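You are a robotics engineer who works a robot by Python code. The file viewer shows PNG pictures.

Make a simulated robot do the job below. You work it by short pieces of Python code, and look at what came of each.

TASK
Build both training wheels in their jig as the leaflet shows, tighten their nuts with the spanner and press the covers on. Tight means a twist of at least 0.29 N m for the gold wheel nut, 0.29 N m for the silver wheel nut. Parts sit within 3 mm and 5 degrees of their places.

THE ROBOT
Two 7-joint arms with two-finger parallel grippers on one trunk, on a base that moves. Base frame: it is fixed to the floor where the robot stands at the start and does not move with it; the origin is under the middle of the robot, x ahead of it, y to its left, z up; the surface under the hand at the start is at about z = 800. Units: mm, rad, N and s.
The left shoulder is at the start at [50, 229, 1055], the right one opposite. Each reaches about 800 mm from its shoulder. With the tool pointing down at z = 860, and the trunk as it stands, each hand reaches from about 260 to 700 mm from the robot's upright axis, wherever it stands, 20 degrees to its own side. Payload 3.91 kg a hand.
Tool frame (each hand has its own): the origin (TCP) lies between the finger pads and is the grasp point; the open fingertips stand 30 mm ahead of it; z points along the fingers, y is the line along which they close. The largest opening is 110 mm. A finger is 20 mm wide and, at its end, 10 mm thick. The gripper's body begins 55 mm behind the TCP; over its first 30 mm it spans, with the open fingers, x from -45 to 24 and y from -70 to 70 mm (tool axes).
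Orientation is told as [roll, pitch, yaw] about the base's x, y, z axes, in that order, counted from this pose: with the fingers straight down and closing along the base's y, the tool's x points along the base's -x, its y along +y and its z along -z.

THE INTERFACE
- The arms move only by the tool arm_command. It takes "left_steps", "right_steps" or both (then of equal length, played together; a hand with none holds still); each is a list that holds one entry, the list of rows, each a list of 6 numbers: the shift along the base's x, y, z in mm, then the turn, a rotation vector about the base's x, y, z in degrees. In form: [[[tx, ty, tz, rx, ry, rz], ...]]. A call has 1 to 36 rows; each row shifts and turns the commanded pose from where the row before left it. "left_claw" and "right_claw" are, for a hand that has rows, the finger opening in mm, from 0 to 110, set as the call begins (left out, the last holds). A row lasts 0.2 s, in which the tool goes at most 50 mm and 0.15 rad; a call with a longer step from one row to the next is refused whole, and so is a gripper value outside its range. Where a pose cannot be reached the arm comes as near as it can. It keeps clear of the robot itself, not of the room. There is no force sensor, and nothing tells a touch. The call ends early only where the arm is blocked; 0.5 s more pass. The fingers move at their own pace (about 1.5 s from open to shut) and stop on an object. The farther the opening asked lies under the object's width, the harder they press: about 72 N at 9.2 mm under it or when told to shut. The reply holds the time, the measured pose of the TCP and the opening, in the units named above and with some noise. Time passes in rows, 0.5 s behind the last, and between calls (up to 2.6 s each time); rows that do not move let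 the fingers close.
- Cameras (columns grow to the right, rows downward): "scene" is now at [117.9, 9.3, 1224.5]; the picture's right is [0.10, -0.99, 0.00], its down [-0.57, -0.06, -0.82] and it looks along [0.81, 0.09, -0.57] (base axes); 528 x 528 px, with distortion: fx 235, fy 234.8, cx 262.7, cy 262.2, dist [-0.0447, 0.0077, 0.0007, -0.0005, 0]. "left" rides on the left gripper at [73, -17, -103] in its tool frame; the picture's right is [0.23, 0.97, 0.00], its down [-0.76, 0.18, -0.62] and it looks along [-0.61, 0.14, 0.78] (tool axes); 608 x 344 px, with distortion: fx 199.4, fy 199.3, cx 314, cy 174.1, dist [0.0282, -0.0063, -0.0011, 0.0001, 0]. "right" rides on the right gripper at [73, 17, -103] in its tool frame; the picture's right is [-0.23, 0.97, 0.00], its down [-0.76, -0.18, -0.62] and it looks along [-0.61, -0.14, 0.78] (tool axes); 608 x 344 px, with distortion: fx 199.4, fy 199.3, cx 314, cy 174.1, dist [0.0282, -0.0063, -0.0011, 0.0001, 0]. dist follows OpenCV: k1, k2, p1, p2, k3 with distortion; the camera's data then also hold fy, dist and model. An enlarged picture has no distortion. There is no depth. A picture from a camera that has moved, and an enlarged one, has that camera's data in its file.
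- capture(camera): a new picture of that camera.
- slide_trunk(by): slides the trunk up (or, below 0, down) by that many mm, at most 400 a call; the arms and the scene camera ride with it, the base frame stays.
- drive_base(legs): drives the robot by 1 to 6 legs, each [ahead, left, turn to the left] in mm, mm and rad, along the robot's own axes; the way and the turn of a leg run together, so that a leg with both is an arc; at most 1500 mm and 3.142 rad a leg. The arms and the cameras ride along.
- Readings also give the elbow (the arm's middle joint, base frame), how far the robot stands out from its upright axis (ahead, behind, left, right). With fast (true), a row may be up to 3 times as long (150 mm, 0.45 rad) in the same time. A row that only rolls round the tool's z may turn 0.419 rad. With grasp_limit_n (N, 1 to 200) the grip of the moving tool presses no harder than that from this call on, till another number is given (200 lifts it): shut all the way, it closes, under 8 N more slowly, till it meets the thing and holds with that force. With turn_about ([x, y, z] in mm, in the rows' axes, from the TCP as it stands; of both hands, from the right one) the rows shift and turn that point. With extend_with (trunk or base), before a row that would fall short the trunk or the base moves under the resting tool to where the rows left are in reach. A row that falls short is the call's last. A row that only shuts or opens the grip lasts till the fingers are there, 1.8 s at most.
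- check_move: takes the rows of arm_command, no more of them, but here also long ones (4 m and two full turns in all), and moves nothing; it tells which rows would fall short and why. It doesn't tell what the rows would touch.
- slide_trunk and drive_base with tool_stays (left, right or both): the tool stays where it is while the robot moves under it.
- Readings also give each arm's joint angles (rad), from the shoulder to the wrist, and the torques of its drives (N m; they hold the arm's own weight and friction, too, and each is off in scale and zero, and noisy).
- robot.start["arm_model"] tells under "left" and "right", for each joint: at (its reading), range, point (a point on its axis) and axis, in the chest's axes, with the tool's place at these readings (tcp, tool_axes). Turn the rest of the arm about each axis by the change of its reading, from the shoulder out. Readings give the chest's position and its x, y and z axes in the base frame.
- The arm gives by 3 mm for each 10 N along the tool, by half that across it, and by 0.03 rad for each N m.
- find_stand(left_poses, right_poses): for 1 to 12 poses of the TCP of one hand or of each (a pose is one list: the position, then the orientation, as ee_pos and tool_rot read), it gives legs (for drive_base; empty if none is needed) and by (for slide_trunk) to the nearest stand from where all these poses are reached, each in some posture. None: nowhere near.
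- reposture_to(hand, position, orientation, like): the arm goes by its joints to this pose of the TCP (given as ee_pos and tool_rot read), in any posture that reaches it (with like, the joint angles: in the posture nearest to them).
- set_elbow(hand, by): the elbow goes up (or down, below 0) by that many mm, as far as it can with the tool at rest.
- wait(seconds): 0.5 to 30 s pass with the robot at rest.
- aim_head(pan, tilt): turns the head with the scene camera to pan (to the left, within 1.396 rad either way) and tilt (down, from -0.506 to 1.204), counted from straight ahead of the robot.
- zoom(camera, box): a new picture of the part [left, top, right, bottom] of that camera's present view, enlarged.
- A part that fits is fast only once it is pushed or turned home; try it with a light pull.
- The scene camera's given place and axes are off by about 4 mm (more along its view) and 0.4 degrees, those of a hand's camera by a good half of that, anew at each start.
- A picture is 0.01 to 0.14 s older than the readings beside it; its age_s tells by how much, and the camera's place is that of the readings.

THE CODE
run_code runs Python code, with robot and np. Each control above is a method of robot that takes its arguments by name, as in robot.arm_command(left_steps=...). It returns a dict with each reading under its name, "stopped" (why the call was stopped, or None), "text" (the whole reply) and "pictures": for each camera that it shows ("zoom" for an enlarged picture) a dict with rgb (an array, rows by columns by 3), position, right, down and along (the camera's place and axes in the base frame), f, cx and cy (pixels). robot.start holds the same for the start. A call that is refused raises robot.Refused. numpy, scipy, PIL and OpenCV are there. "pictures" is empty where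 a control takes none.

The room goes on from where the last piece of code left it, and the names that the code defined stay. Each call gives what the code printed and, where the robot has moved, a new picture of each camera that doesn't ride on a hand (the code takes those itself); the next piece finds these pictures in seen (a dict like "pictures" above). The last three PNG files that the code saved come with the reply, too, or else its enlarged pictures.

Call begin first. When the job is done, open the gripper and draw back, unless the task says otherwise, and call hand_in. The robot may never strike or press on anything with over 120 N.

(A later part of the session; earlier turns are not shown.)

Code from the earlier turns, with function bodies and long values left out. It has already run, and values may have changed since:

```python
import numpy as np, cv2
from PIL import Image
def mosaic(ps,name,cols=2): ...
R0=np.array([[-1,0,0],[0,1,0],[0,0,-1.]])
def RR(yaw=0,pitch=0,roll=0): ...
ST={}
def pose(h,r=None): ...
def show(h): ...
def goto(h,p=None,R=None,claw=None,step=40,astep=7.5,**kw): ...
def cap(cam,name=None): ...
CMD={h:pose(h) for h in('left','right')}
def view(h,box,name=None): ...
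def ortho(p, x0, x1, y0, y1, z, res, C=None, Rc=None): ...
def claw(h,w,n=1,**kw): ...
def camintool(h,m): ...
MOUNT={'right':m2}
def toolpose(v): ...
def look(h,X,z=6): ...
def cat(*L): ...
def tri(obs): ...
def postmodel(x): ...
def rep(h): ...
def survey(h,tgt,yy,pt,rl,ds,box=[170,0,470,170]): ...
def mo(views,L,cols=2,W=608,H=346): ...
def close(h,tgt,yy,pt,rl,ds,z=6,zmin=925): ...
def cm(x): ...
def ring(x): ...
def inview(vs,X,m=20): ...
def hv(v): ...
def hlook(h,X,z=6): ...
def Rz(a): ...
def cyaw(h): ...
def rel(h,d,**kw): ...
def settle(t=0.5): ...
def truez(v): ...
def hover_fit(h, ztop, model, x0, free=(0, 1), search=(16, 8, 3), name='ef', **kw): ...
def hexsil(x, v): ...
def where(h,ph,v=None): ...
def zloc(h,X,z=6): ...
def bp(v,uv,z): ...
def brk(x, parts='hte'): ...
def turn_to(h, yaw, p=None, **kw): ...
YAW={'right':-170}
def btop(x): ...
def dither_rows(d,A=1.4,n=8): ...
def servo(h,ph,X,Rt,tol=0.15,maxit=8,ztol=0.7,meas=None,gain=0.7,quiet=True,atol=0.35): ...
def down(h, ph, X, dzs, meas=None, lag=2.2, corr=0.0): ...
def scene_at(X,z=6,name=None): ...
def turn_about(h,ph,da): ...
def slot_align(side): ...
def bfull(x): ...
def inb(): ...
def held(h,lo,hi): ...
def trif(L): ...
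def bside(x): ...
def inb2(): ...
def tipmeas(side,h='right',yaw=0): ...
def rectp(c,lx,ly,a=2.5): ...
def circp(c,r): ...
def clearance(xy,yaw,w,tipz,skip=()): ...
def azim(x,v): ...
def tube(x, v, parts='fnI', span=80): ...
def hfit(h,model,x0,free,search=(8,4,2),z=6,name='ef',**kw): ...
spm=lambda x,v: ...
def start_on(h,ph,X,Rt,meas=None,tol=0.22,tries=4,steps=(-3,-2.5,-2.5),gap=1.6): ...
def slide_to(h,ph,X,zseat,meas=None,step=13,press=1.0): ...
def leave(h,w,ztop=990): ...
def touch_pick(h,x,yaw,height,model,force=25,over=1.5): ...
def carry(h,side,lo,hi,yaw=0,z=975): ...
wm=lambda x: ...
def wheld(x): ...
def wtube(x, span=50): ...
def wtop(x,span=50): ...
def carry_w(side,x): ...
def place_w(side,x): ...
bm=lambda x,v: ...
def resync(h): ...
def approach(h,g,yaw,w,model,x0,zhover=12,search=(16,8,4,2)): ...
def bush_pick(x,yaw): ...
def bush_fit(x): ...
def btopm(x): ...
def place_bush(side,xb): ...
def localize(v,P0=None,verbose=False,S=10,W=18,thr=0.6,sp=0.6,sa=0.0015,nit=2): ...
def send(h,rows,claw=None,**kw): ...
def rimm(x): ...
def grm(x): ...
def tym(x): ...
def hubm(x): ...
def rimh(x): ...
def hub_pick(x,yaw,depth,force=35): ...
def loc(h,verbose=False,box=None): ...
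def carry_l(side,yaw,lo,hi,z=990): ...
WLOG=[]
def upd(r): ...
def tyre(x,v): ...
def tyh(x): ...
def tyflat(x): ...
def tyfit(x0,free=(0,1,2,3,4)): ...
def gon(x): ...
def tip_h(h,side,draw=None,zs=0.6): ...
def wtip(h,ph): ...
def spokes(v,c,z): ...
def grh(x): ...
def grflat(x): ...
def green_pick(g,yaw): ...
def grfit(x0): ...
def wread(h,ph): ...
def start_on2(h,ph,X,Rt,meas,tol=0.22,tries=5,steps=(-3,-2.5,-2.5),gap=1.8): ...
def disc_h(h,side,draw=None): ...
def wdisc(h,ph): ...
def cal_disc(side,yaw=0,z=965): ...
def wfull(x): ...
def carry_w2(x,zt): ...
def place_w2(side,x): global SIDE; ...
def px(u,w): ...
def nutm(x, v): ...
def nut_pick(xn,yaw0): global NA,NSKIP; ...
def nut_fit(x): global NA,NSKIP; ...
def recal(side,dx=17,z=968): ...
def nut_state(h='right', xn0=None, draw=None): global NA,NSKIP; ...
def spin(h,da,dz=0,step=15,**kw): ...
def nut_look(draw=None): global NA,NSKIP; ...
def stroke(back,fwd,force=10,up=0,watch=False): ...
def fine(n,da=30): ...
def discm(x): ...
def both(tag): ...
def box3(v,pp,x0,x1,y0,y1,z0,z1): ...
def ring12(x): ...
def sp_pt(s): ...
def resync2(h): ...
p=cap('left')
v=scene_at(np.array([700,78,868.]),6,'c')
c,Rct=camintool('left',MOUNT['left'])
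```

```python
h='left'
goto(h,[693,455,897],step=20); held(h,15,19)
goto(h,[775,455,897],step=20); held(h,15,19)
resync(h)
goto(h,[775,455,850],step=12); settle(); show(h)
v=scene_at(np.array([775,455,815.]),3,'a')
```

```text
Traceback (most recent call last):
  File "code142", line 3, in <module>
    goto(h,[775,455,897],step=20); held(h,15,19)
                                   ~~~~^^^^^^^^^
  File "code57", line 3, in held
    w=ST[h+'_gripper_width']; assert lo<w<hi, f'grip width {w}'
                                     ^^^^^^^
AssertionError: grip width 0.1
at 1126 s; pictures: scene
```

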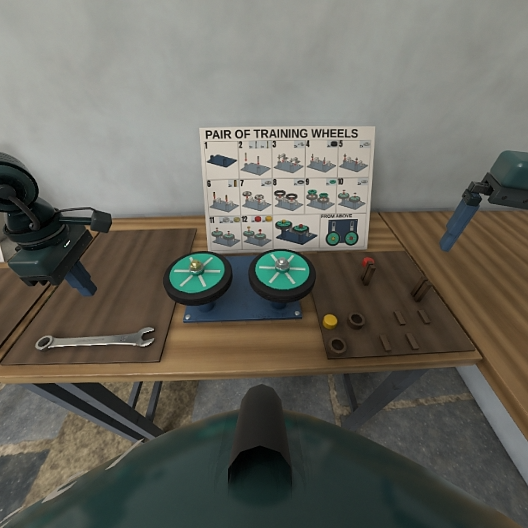

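```python
print(WLOG[-12:]); show('left')
claw(h,40)
v=scene_at(np.array([700,455,810.]),3,'a')
p=cap('left'); Image.fromarray(p['rgb']).resize((1216,688),Image.BICUBIC).save('b.png')
```

```text
[(1113.0, 27.6, 110.0), (1114.1, 27.6, 110.0), (1115.0, 27.6, 110.0), (1115.9, 27.6, 110.0), (1116.4, 27.6, 110.0), (1117.3, 17.0, 110.0), (1117.8, 17.0, 110.0), (1118.9, 17.0, 110.0), (1120.5, 17.0, 110.0), (1121.0, 17.0, 110.0), (1124.5, 17.0, 110.0), (1125.9, 0.1, 110.0)]
left [776.9 454.9 899.7] [-1.432 -0.115 92.819] w 0.1 q [ 2.19  1.22 -2.17  2.05 -1.42  1.45 -0.76] t 1125.9
at 1127 s; pictures: scene, a.png, b.png
```

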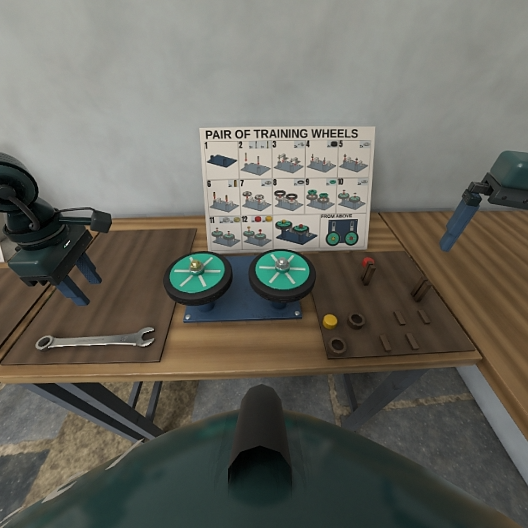

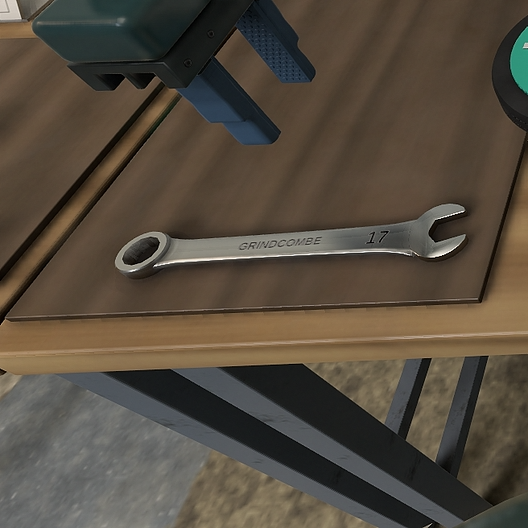

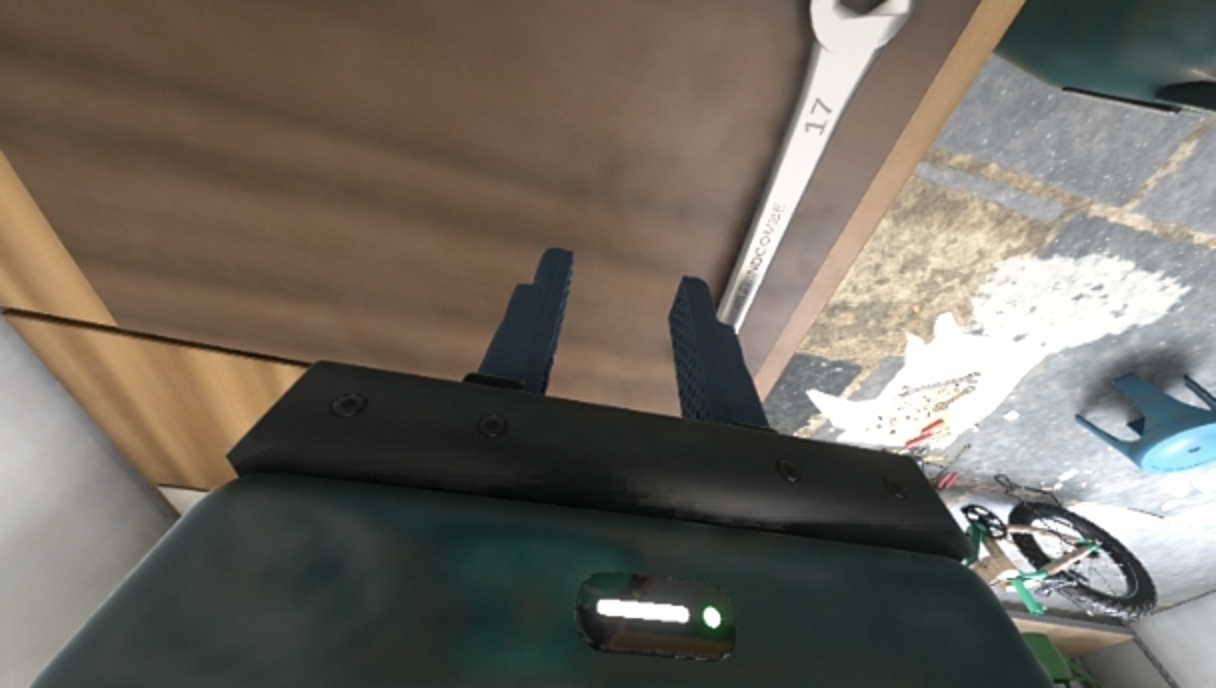

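```python
v=scene_at(np.array([720,455,810.]),3)
print('ring',bp(v,[140,250],815),'jaw',bp(v,[446,228],813))
v=scene_at(np.array([800,560,805.]),2.5,'a')
im,uv=ortho(v,620,1020,330,780,805,0.5,*v['P']); 
im=im.copy()
for y in range(350,780,50):
    cv2.line(im,(int((780-y)*2),0),(int((780-y)*2),15),(255,255,0),1); cv2.putText(im,str(y),(int((780-y)*2)-15,30),0,0.45,(255,255,0))
for x in range(650,1020,50):
    cv2.line(im,(0,int((1020-x)*2)),(15,int((1020-x)*2)),(255,255,0),1); cv2.putText(im,str(x),(18,int((1020-x)*2)+5),0,0.45,(255,255,0))
Image.fromarray(im).save('b.png')
```

```text
ring [721.944 542.461 815.   ] jaw [740.174 344.734 813.   ]
at 1127 s; pictures: a.png, b.png
```

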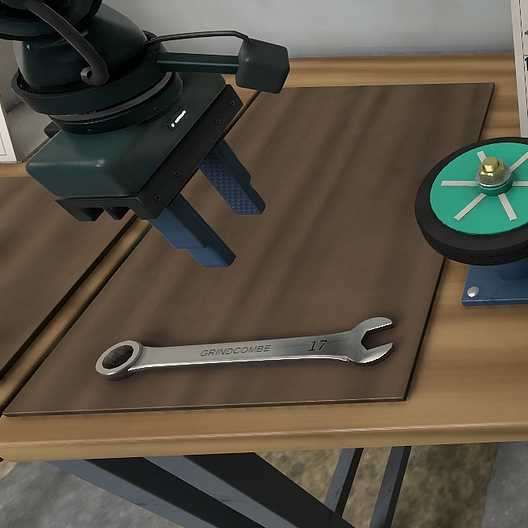

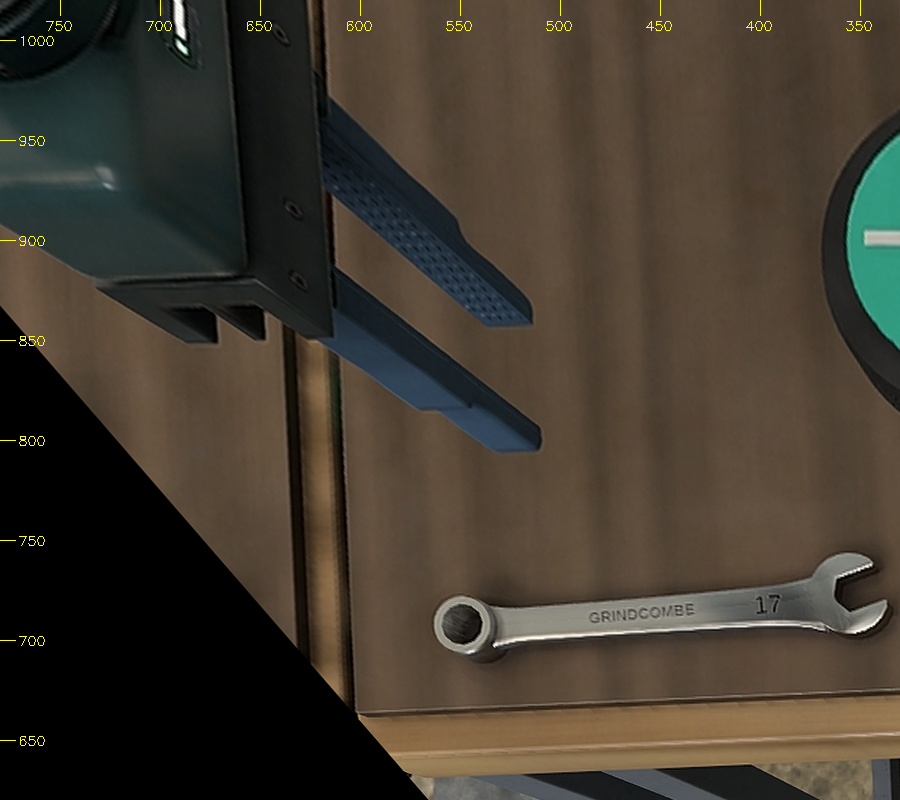

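```python
h='left'
resync(h)
SA=92.45
goto(h,[719,400,897],RR(SA),step=20); YAW[h]=SA
goto(h,[719,400,856],step=15); settle(); show(h)
p=cap('left'); Image.fromarray(p['rgb']).resize((1216,688),Image.BICUBIC).save('b.png')
V1=look(h,np.array([722,352,812.]),3); Image.fromarray(V1['rgb']).resize((1216,688),Image.BICUBIC).save('a.png')
im,uv=ortho(V1,690,755,320,400,812,0.1,*V1['P']); Image.fromarray(im).save('c.png')
```

```text
resync [ 1.6 -0.1  2.7] [ 0.18 -0.1   0.31]
left [717.1 399.7 853.8] [-0.172  0.    92.819] w 40.0 q [ 2.07  1.2  -2.18  2.3  -1.53  1.35 -0.48] t 1130.3
at 1130 s; pictures: scene, b.png, a.png, c.png
```

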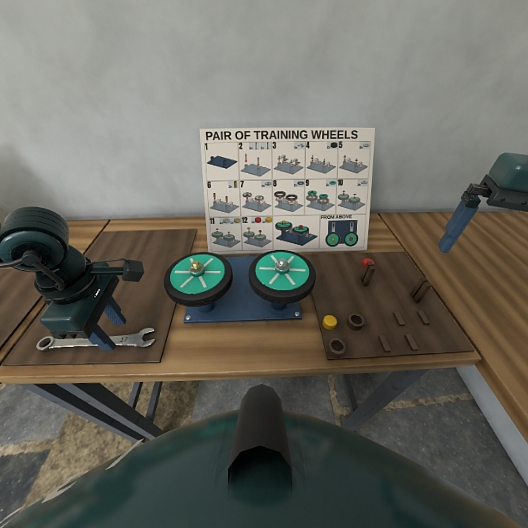

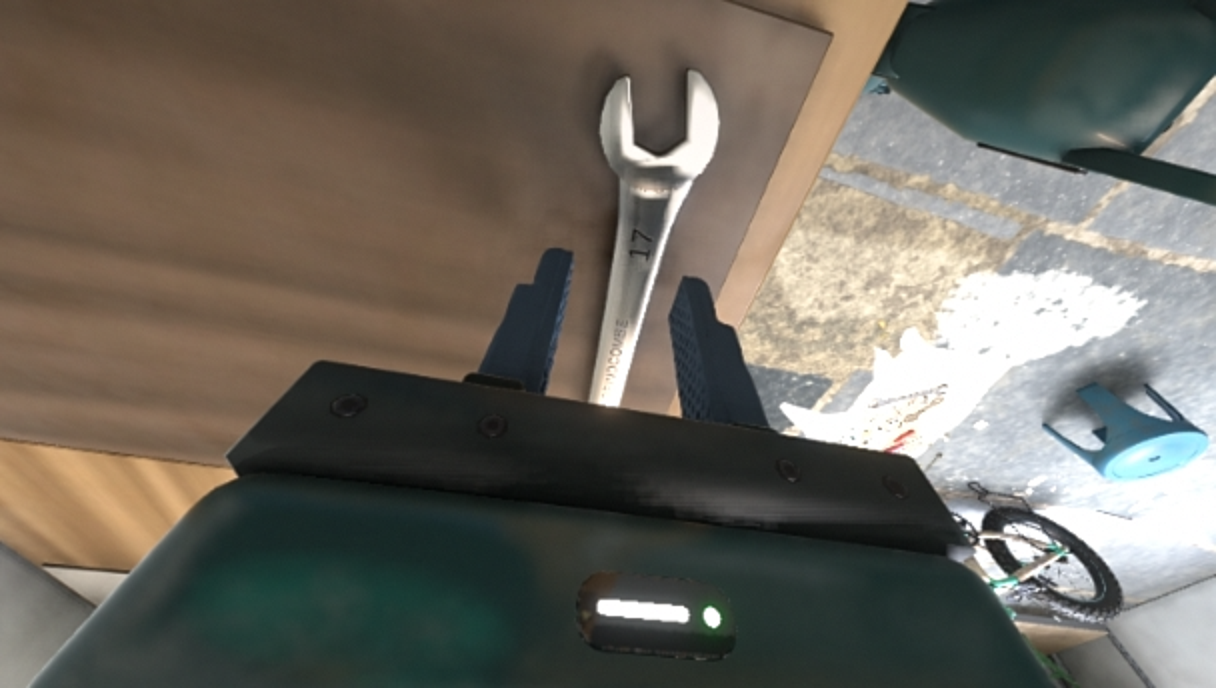

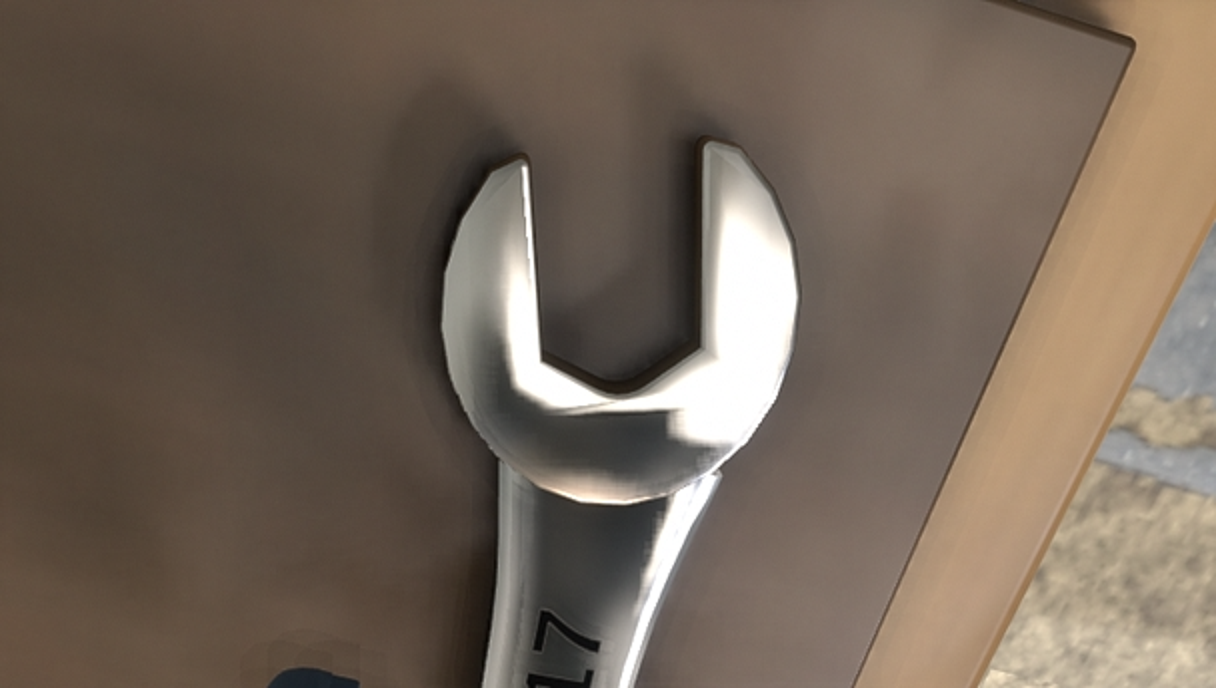

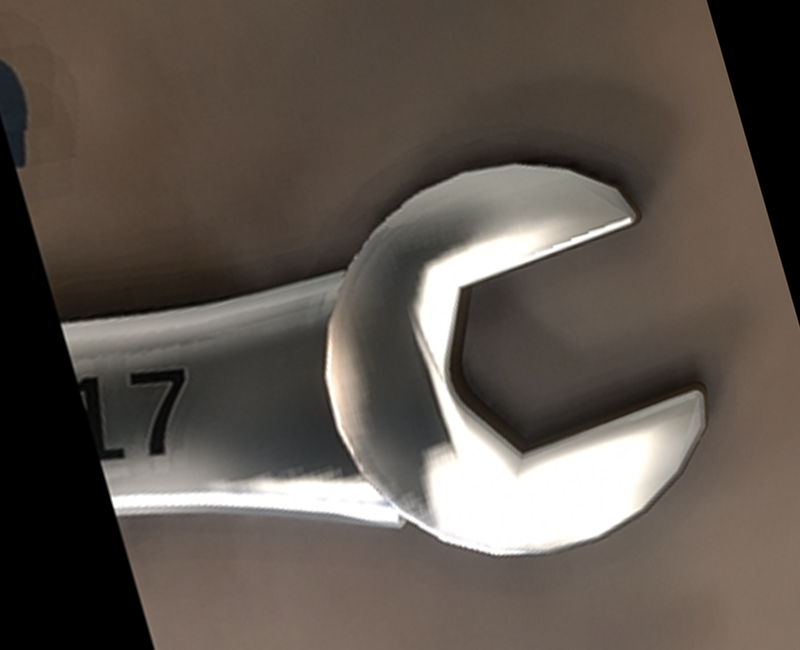

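```python
h='left'
goto(h,[719,400,890],step=20)
goto(h,[725,660,890],step=30); resync(h); show(h)
p=cap('left'); Image.fromarray(p['rgb']).resize((1216,688),Image.BICUBIC).save('b.png')
V2=look(h,np.array([725,612,805.]),2); 
im,uv=ortho(V2,650,800,540,690,805,0.2,*V2['P']); Image.fromarray(im).save('c.png')
v=scene_at(np.array([760,700,805.]),2.5,'a')
```

```text
resync [-2.8 -0.  -2.1] [ 0.01 -0.17  0.37]
left [722.2 660.  887.9] [-0.172  0.    92.819] w 40.0 q [ 2.08  1.68 -1.97  1.77 -1.6   1.69 -1.42] t 1133.9
at 1134 s; pictures: scene, b.png, c.png, a.png
```

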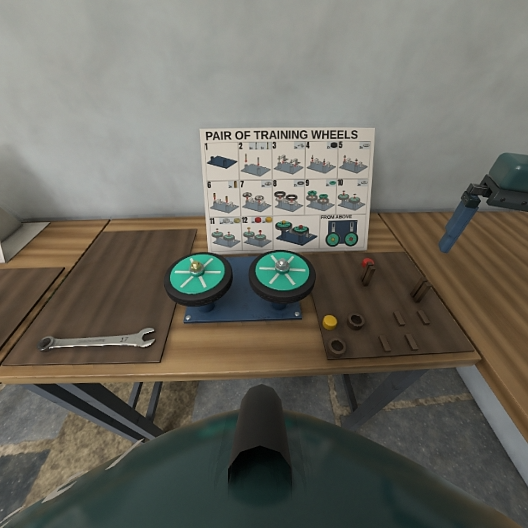

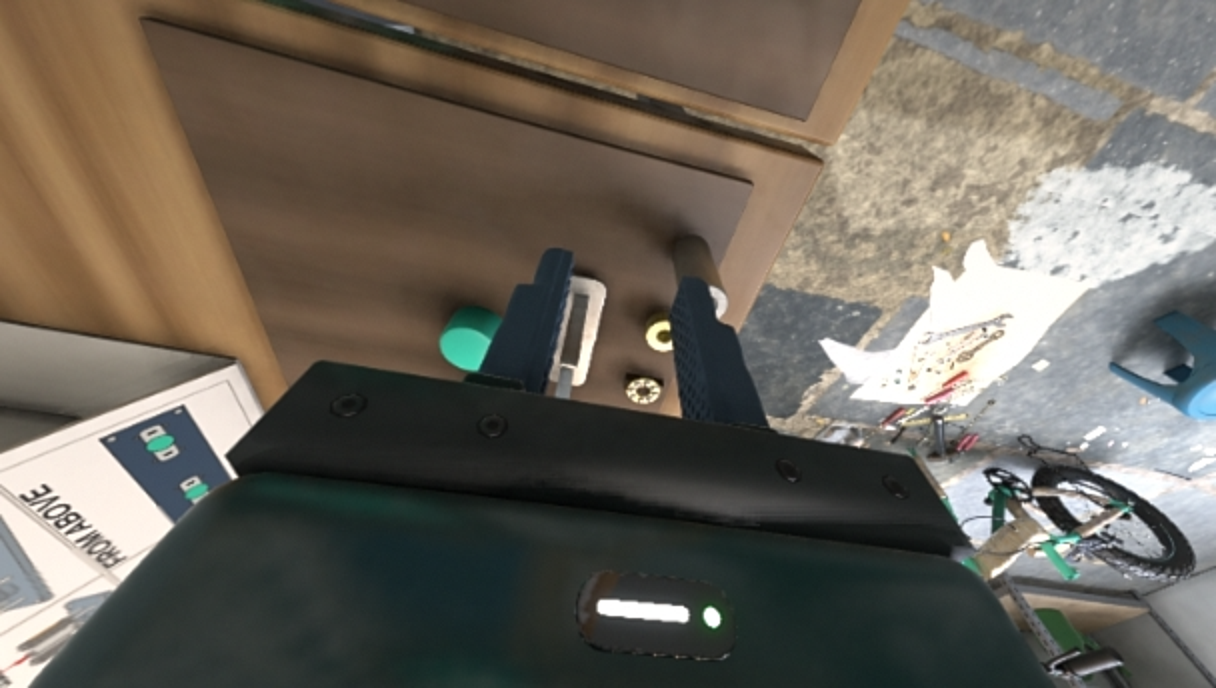

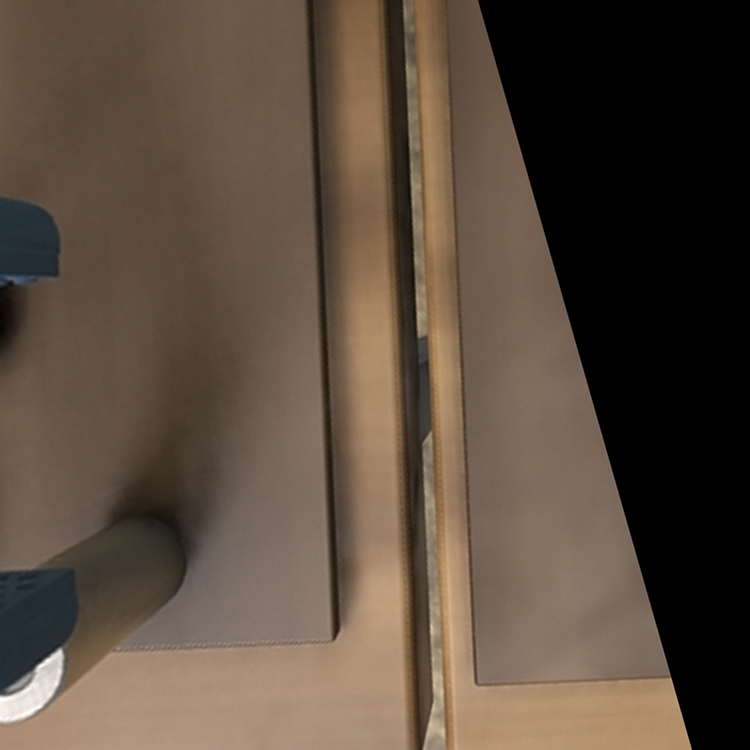

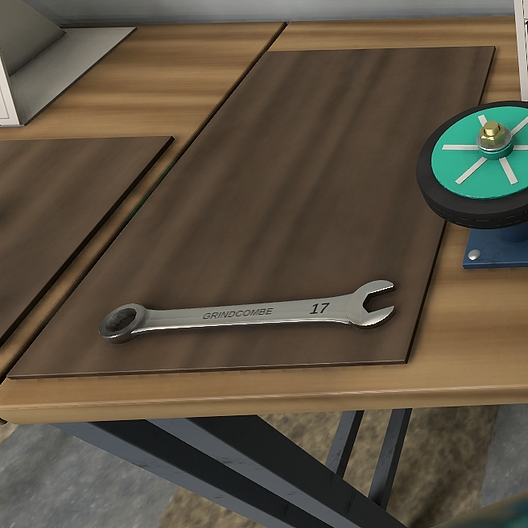

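```python
h='left'
Va=look(h,np.array([689,661,835.]),4)
rel(h,[0,0,70],step=15); settle()
Vb=look(h,np.array([689,661,835.]),6)
mosaic([Va,Vb],'a',1)
p=cap('left'); Image.fromarray(p['rgb']).resize((1216,688),Image.BICUBIC).save('b.png')
```

```text
at 1136 s; pictures: scene, a.png, b.png
```

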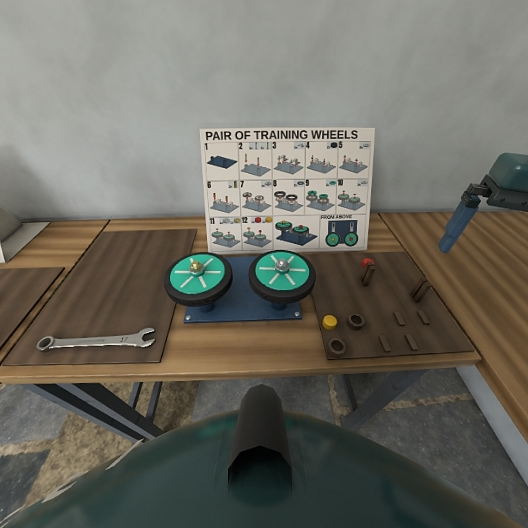

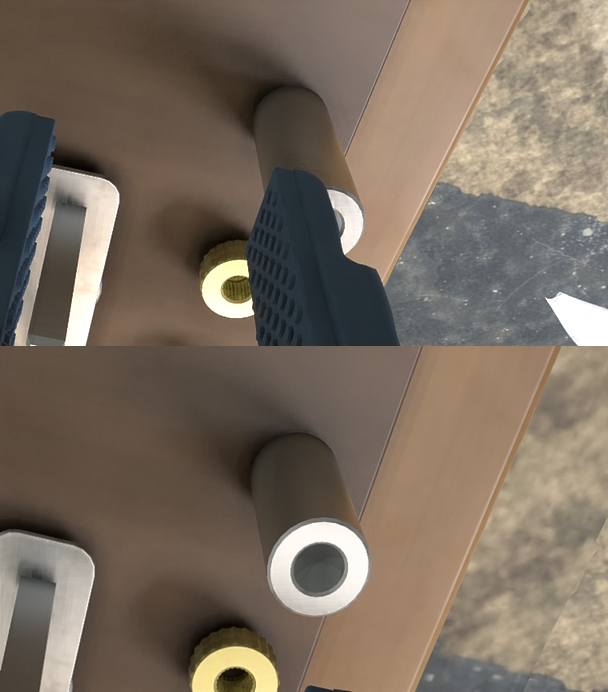

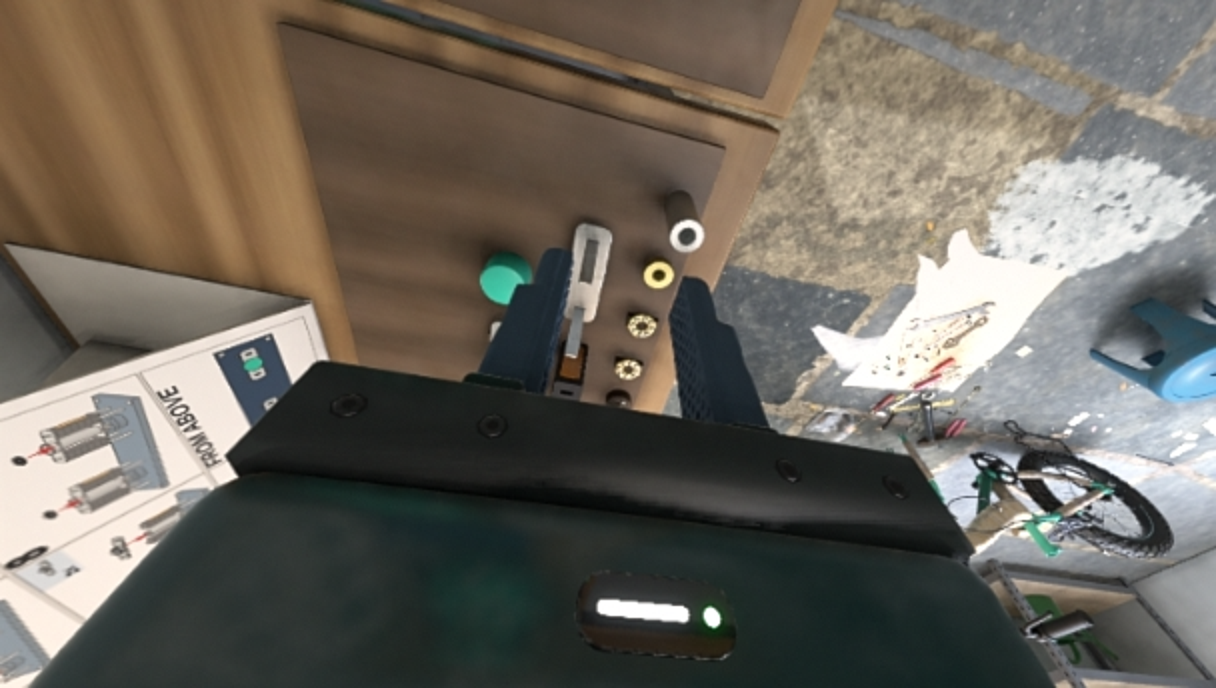

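```python
h='left'
goto(h,[722,430,960],step=30)
r=upd(robot.aim_head(pan=0.7,tilt=0.7))
v=scene_at(np.array([820,660,805.]),2.2,'a')
im,uv=ortho(v,620,1020,450,900,805,0.5,*v['P']); im=im.copy()
for y in range(450,900,50):
    cv2.line(im,(int((900-y)*2),0),(int((900-y)*2),15),(255,255,0),1); cv2.putText(im,str(y),(int((900-y)*2)-15,30),0,0.45,(255,255,0))
for x in range(650,1020,50):
    cv2.line(im,(0,int((1020-x)*2)),(15,int((1020-x)*2)),(255,255,0),1); cv2.putText(im,str(x),(18,int((1020-x)*2)+5),0,0.45,(255,255,0))
Image.fromarray(im).save('b.png')
```

```text
at 1139 s; pictures: scene, a.png, b.png
```

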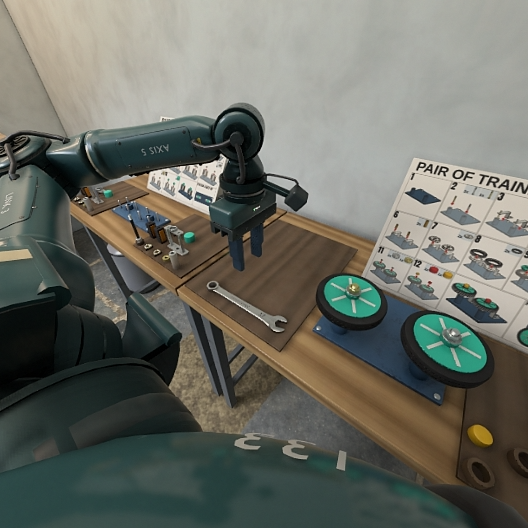

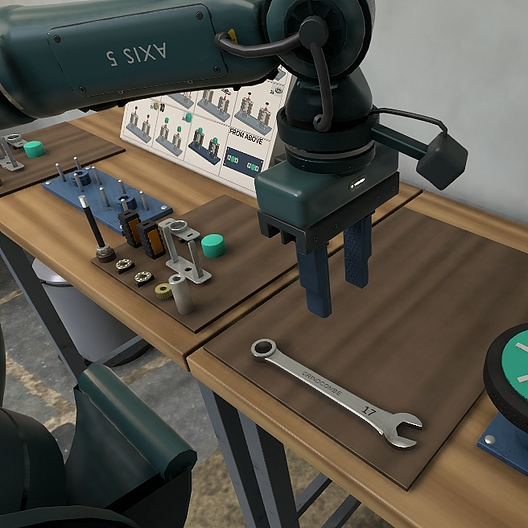

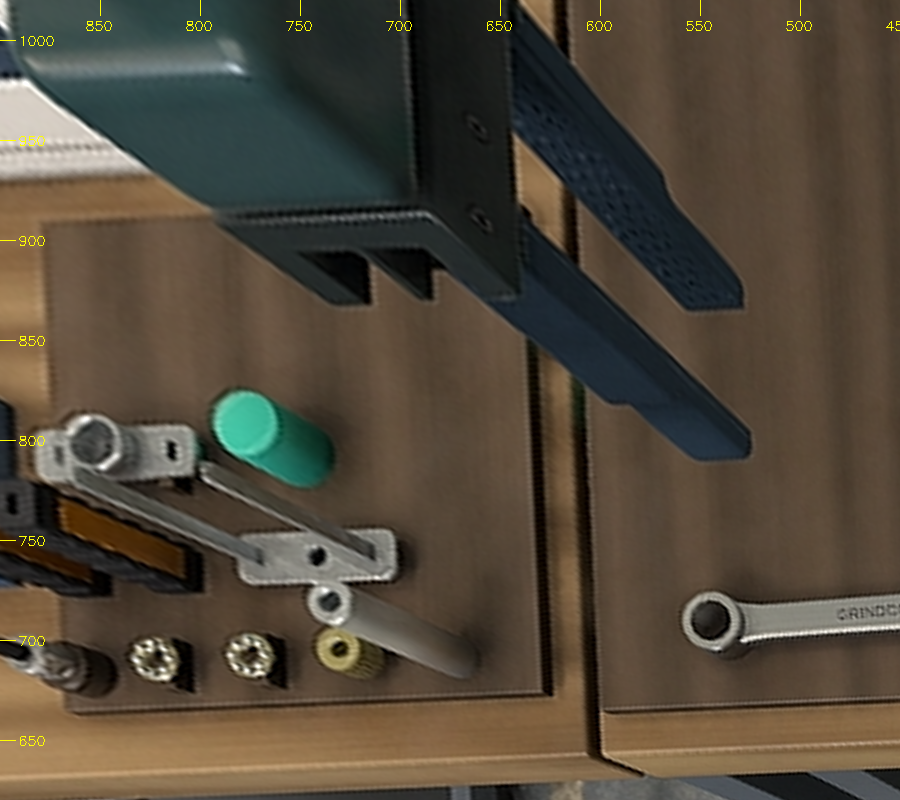

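```python
h='left'
r=upd(robot.aim_head(pan=0.35,tilt=0.75))
resync(h)
goto(h,[712,470,880],step=20); settle(); show(h)
V3=look(h,np.array([712,440,812.]),1.3)
im,uv=ortho(V3,680,745,380,560,811,0.15,*V3['P']); im=im.copy()
for x in range(690,745,10): cv2.line(im,(0,int((745-x)/0.15)),(im.shape[1],int((745-x)/0.15)),(255,255,0),1); cv2.putText(im,str(x),(0,int((745-x)/0.15)),0,0.45,(255,255,0))
for y in range(390,560,20): cv2.putText(im,str(y),(int((560-y)/0.15)-12,12),0,0.45,(255,255,0))
Image.fromarray(im).save('b.png')
v=scene_at(np.array([712,440,810.]),3,'a')
```

```text
resync [ 1.  -0.8  1.4] [ 0.01 -0.23  0.37]
left [712.2 472.1 878.8] [-0.229  0.    92.819] w 40.0 q [ 1.85  1.47 -1.81  2.24 -1.53  1.58 -0.75] t 1143.3
at 1143 s; pictures: scene, b.png, a.png
```

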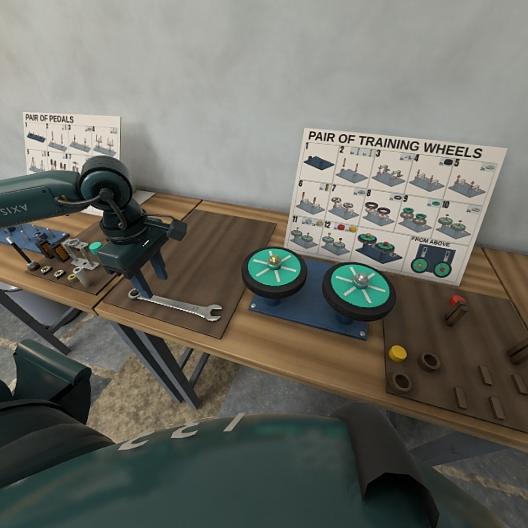

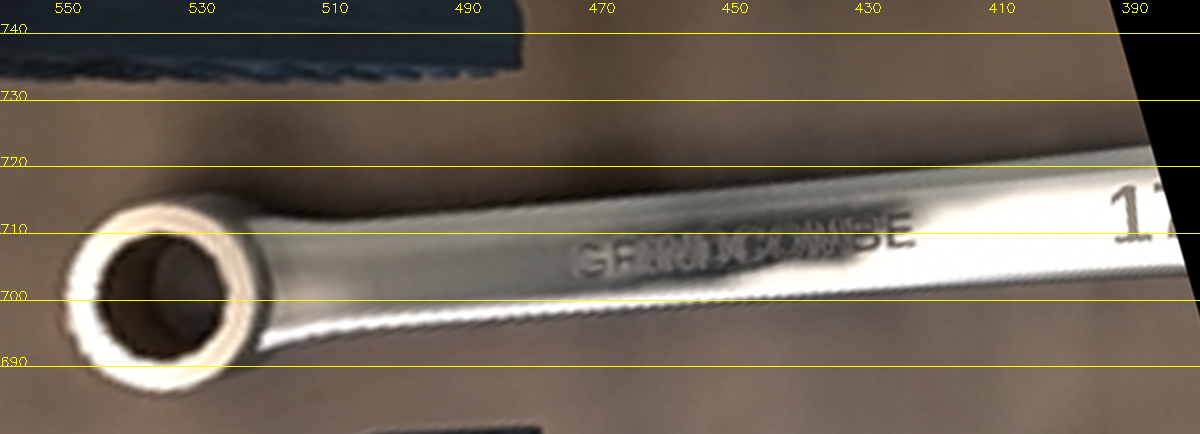

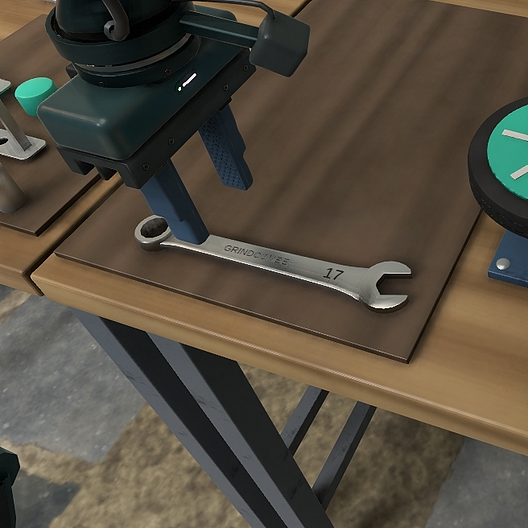

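```python
h='left'
SA2=94.2
goto(h,[709.3,438,850],RR(SA2-0.35,0,0.2),claw=30,step=15); YAW[h]=SA2; settle()
e=np.array([709.3,438,850])-pose(h)[0]; rel(h,e); 
for z in (-8,-4,-2,-1):
    rel(h,[0,0,z],step=6); print(CMD[h][0]-e,pose(h)[0])
```

```text
[709.3 438.  842. ] [708.4 438.6 841.9]
[709.3 438.  838. ] [708.5 436.7 837.9]
[709.3 438.  836. ] [709.4 437.4 837.1]
[709.3 438.  835. ] [709.4 437.4 837.1]
at 1147 s; pictures: scene
```

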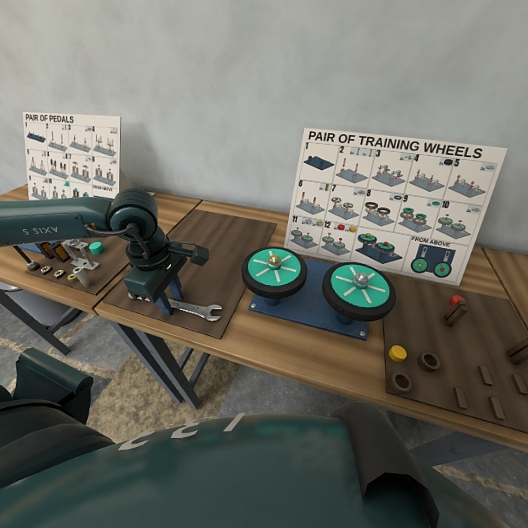

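```python
h='left'
def gray(v): return cv2.GaussianBlur(cv2.cvtColor(v['rgb'],cv2.COLOR_RGB2GRAY).astype(np.float32),(0,0),1.2)
def shift(a,b,box):
    x0,y0,x1,y1=box; A=gray(a)[y0:y1,x0:x1]; B=gray(b)
    m=cv2.matchTemplate(B,A,cv2.TM_CCOEFF_NORMED); j,i=np.unravel_index(m.argmax(),m.shape)
    def sub(a,b,c): return 0.5*(a-c)/(a-2*b+c-1e-12)
    di=sub(m[j,i-1],m[j,i],m[j,i+1]) if 0<i<m.shape[1]-1 else 0; dj=sub(m[j-1,i],m[j,i],m[j+1,i]) if 0<j<m.shape[0]-1 else 0
    return np.array([i+di-x0,j+dj-y0,m.max()]).round(2)
A0=hlook(h,[-15,0,-24],4)
for z in (0,-1,-1,-1):
    rel(h,[0,0,z],step=6); A1=hlook(h,[-15,0,-24],4); print(CMD[h][0]-e,pose(h)[0],shift(A0,A1,(270,20,360,110)),np.round(ST['left_joint torques'],1))
mosaic([A0,A1],'a',1)
```

```text
[709.3 438.  835. ] [709.5 437.4 837. ] [-0.    0.01  1.  ] [ 8.6 -1.4  4.5  1.   0.1 -0.1 -0.2]
[709.3 438.  834. ] [709.5 437.4 837. ] [0.02 0.09 1.  ] [ 7.  -0.9  3.3  0.8 -0.2 -0.4 -0.2]
[709.3 438.  833. ] [709.5 437.4 837. ] [0.09 0.37 1.  ] [ 6.5 -1.5  3.2  0.9 -0.2 -0.5 -0.2]
[709.3 438.  832. ] [709.5 437.4 837. ] [-0.09  0.51  1.  ] [ 5.8 -1.6  2.1  1.  -0.3 -0.6 -0.2]
at 1149 s; pictures: scene, a.png
```

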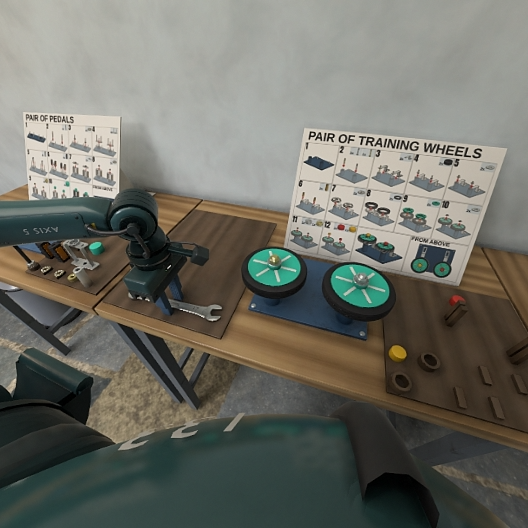

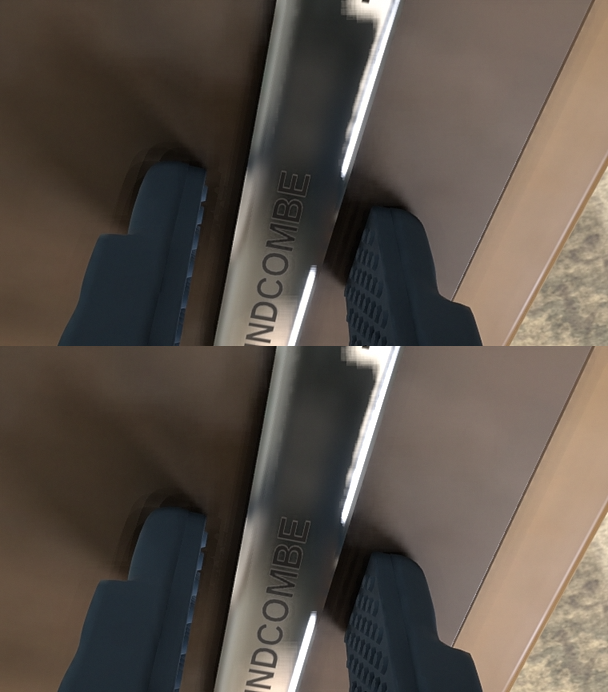

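```python
h='left'
rel(h,[0,0,4.6],step=6); print(pose(h)[0])
claw(h,0,grasp_limit_n=15); settle(); print(ST['left_gripper_width'])
A0=hlook(h,[-15,0,-24],4)
BX=(255,170,320,330)
rel(h,[0,0,5],step=5); A1=hlook(h,[-15,0,-24],4); print(ST['time_s'],pose(h)[0],ST['left_gripper_width'],shift(A0,A1,BX))
for i in range(4):
    settle(3); A2=hlook(h,[-15,0,-24],4); print(ST['time_s'],pose(h)[0],ST['left_gripper_width'],shift(A0,A2,BX))
mosaic([A0,A2],'a',1)
v=scene_at(np.array([712,440,815.]),4,'b')
```

```text
[709.5 437.4 837. ]
17.3
1151.4 [710.5 438.5 840.2] 17.3 [0.01 0.01 1.  ]
1154.4 [710.5 438.5 840. ] 17.3 [-0.05 -0.04  1.  ]
1157.4 [710.5 438.4 840. ] 17.3 [-0.09 -0.06  1.  ]
1160.4 [710.5 438.4 840. ] 17.3 [-0.11 -0.08  1.  ]
1163.4 [710.5 438.4 840. ] 17.3 [-0.13 -0.09  1.  ]
at 1163 s; pictures: scene, a.png, b.png
```

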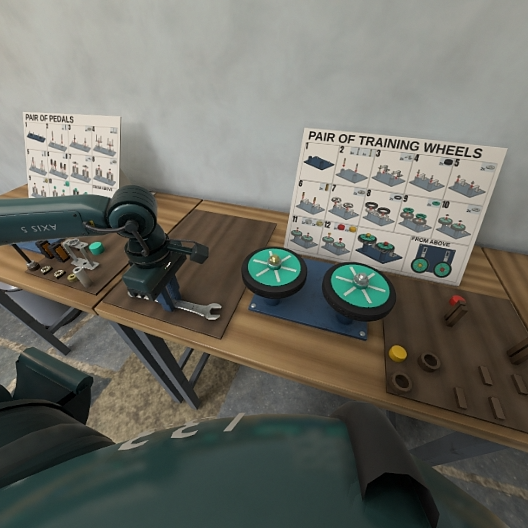

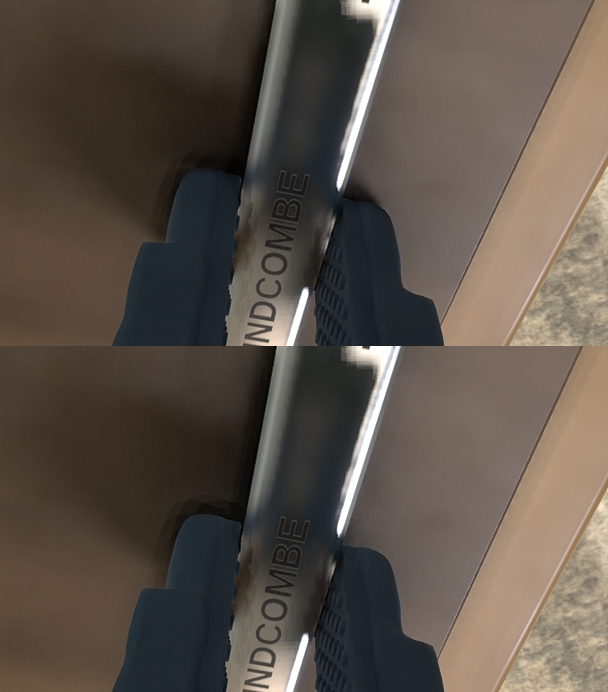

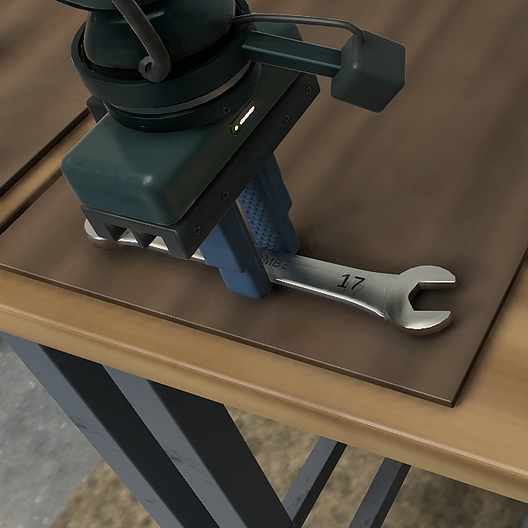

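```python
h='left'
def trk(tag=''):
    global A2
    A2=hlook(h,[-15,0,-24],4); print(tag,ST['time_s'],pose(h)[0],ST['left_gripper_width'],shift(A0,A2,BX))
rel(h,[0,0,2],step=5); trk('up')
rel(h,[70,0,0],step=20); trk('+x')
rel(h,[0,30,0],step=20); trk('+y')
rel(h,[40,-30,0],step=20); trk('+x-y')
rel(h,[-40,0,0],step=20); trk('-x')
claw(h,0,grasp_limit_n=50); trk('50N')
settle(3); trk('50N')
settle(3); trk('50N')
mosaic([A0,A2],'a',1)
```

```text
up 1164.1 [708.  437.4 842.7] 17.3 [-0.13 -0.1   1.  ]
+x 1165.3 [780.7 437.8 842.9] 17.3 [-0.11 -0.1   0.98]
+y 1166.0 [779.7 468.  842. ] 17.3 [-0.31 -0.2   0.94]
+x-y 1167.1 [819.3 437.3 843. ] 17.3 [-0.17 -0.03  0.93]
-x 1168.1 [778.1 438.2 843. ] 17.3 [-0.2  -0.15  0.98]
50N 1168.6 [778.1 438.3 842.5] 17.0 [-0.2  -0.04  0.98]
50N 1171.6 [778.1 438.3 842.5] 17.0 [-0.22 -0.    0.98]
50N 1174.6 [778.1 438.3 842.5] 17.0 [-0.26 -0.03  0.98]
at 1175 s; pictures: scene, a.png
```

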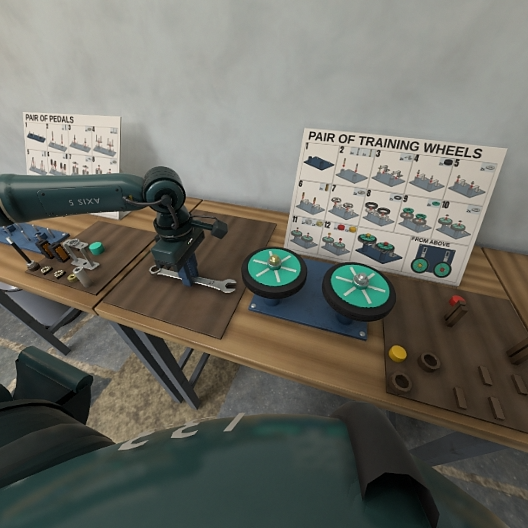

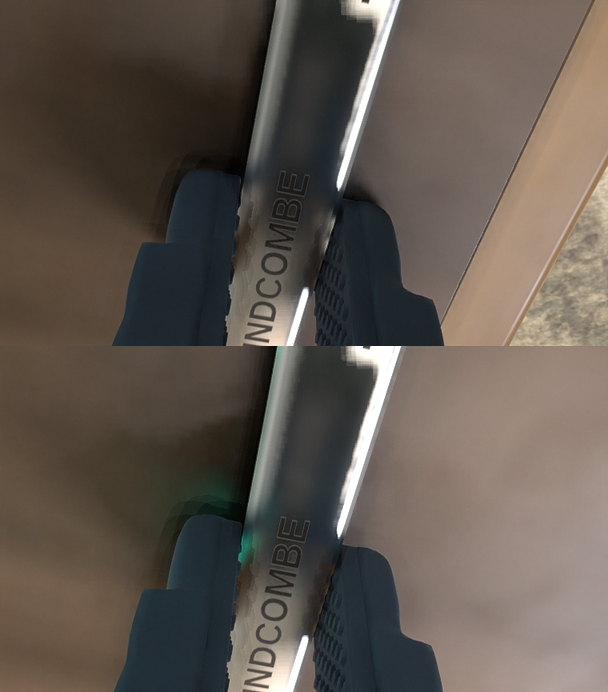

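```python
h='left'
claw(h,0,grasp_limit_n=30)
r=upd(robot.aim_head(pan=0.6,tilt=0.65))
print(CMD[h][0]-pose(h)[0])
goto(h,[866,440,CMD[h][0][2]+1],RR(92.0,0,0.2),step=15); YAW[h]=92.3; trk(); held(h,16,19)
goto(h,[864,540,CMD[h][0][2]],step=15); trk(); held(h,16,19)
v=scene_at(np.array([850,650,815.]),3,'b')
```

```text
[ 0.7 -0.7  0.8]
 1177.9 [866.6 440.  843.4] 17.1 [-0.43 -0.14  0.92]
 1179.8 [862.5 540.8 845.3] 17.1 [-0.76 -0.35  0.86]
at 1180 s; pictures: scene, b.png
```

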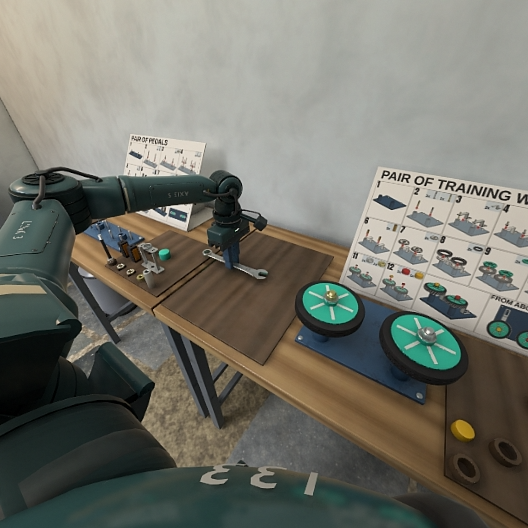

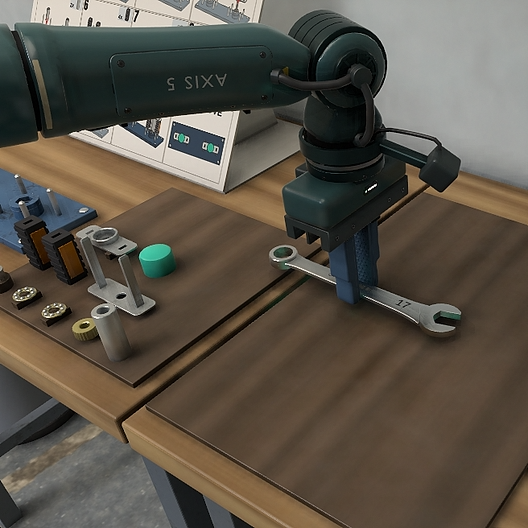

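```python
h='left'
goto(h,[864,656,CMD[h][0][2]-1],step=15); trk(); held(h,16,19)
V4=look(h,np.array([862,620,805.]),2)
im,uv=ortho(V4,820,900,570,670,805,0.15,*V4['P']); im=im.copy()
for x in range(830,900,10): cv2.putText(im,str(x),(0,int((900-x)/0.15)),0,0.45,(255,255,0))
for y in range(580,670,10): cv2.putText(im,str(y),(int((670-y)/0.15)-12,12),0,0.45,(255,255,0)); cv2.line(im,(int((670-y)/0.15),15),(int((670-y)/0.15),60),(255,255,0),1)
Image.fromarray(im).save('a.png')
v=scene_at(np.array([850,680,815.]),4,'b')
```

```text
1181.9 [864.2 656.5 843.4] 17.1 [  1.42 -23.06   0.79]
at 1182 s; pictures: scene, a.png, b.png
```

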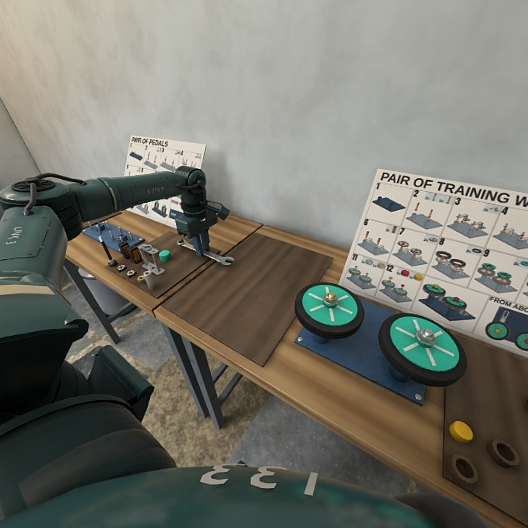

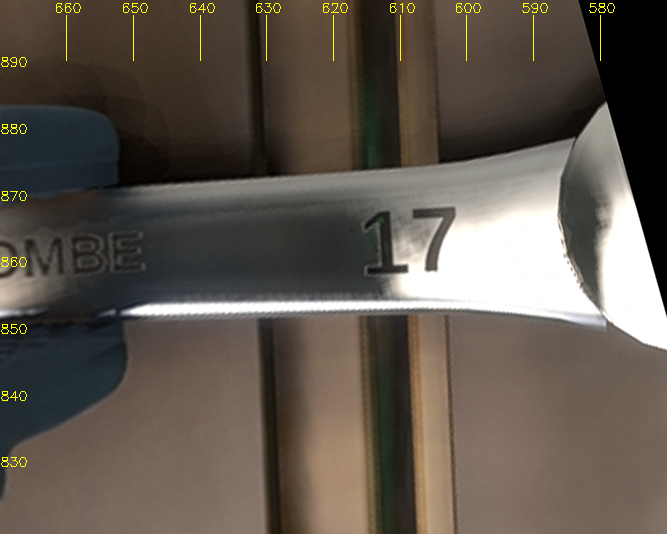

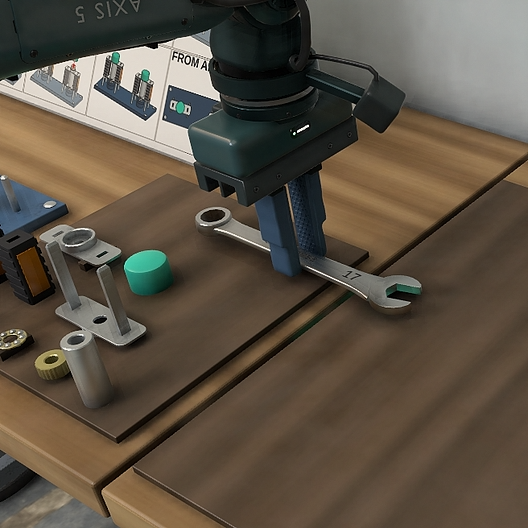

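```python
h='left'
for z in (-3,-2,-1,-1):
    rel(h,[0,0,z],step=5); print(CMD[h][0],pose(h)[0])
claw(h,32); rel(h,[0,0,10],step=6)
goto(h,[865.7,617.3,CMD[h][0][2]],step=15); settle(); show(h)
V4=look(h,np.array([862,600,805.]),2)
im,uv=ortho(V4,820,900,540,660,805,0.15,*V4['P']); im=im.copy()
for x in range(830,900,10): cv2.putText(im,str(x),(0,int((900-x)/0.15)),0,0.45,(255,255,0))
for y in range(550,660,10): cv2.putText(im,str(y),(int((660-y)/0.15)-12,12),0,0.45,(255,255,0)); cv2.line(im,(int((660-y)/0.15),15),(int((660-y)/0.15),60),(255,255,0),1)
Image.fromarray(im).save('a.png')
print(toolpose(V4)[0])
```

```text
[864.  656.  840.9] [865.4 655.9 840.3]
[864.  656.  838.9] [863.6 657.4 838.3]
[864.  656.  837.9] [863.8 657.  838.4]
[864.  656.  836.9] [864.3 656.1 837.3]
left [865.8 617.7 846. ] [ 0.    -0.115 92.189] w 32.1 q [ 1.69  1.18 -1.81  1.33 -1.5   1.46 -1.4 ] t 1186.6
[865.502 618.073 846.572]
at 1187 s; pictures: scene, a.png
```

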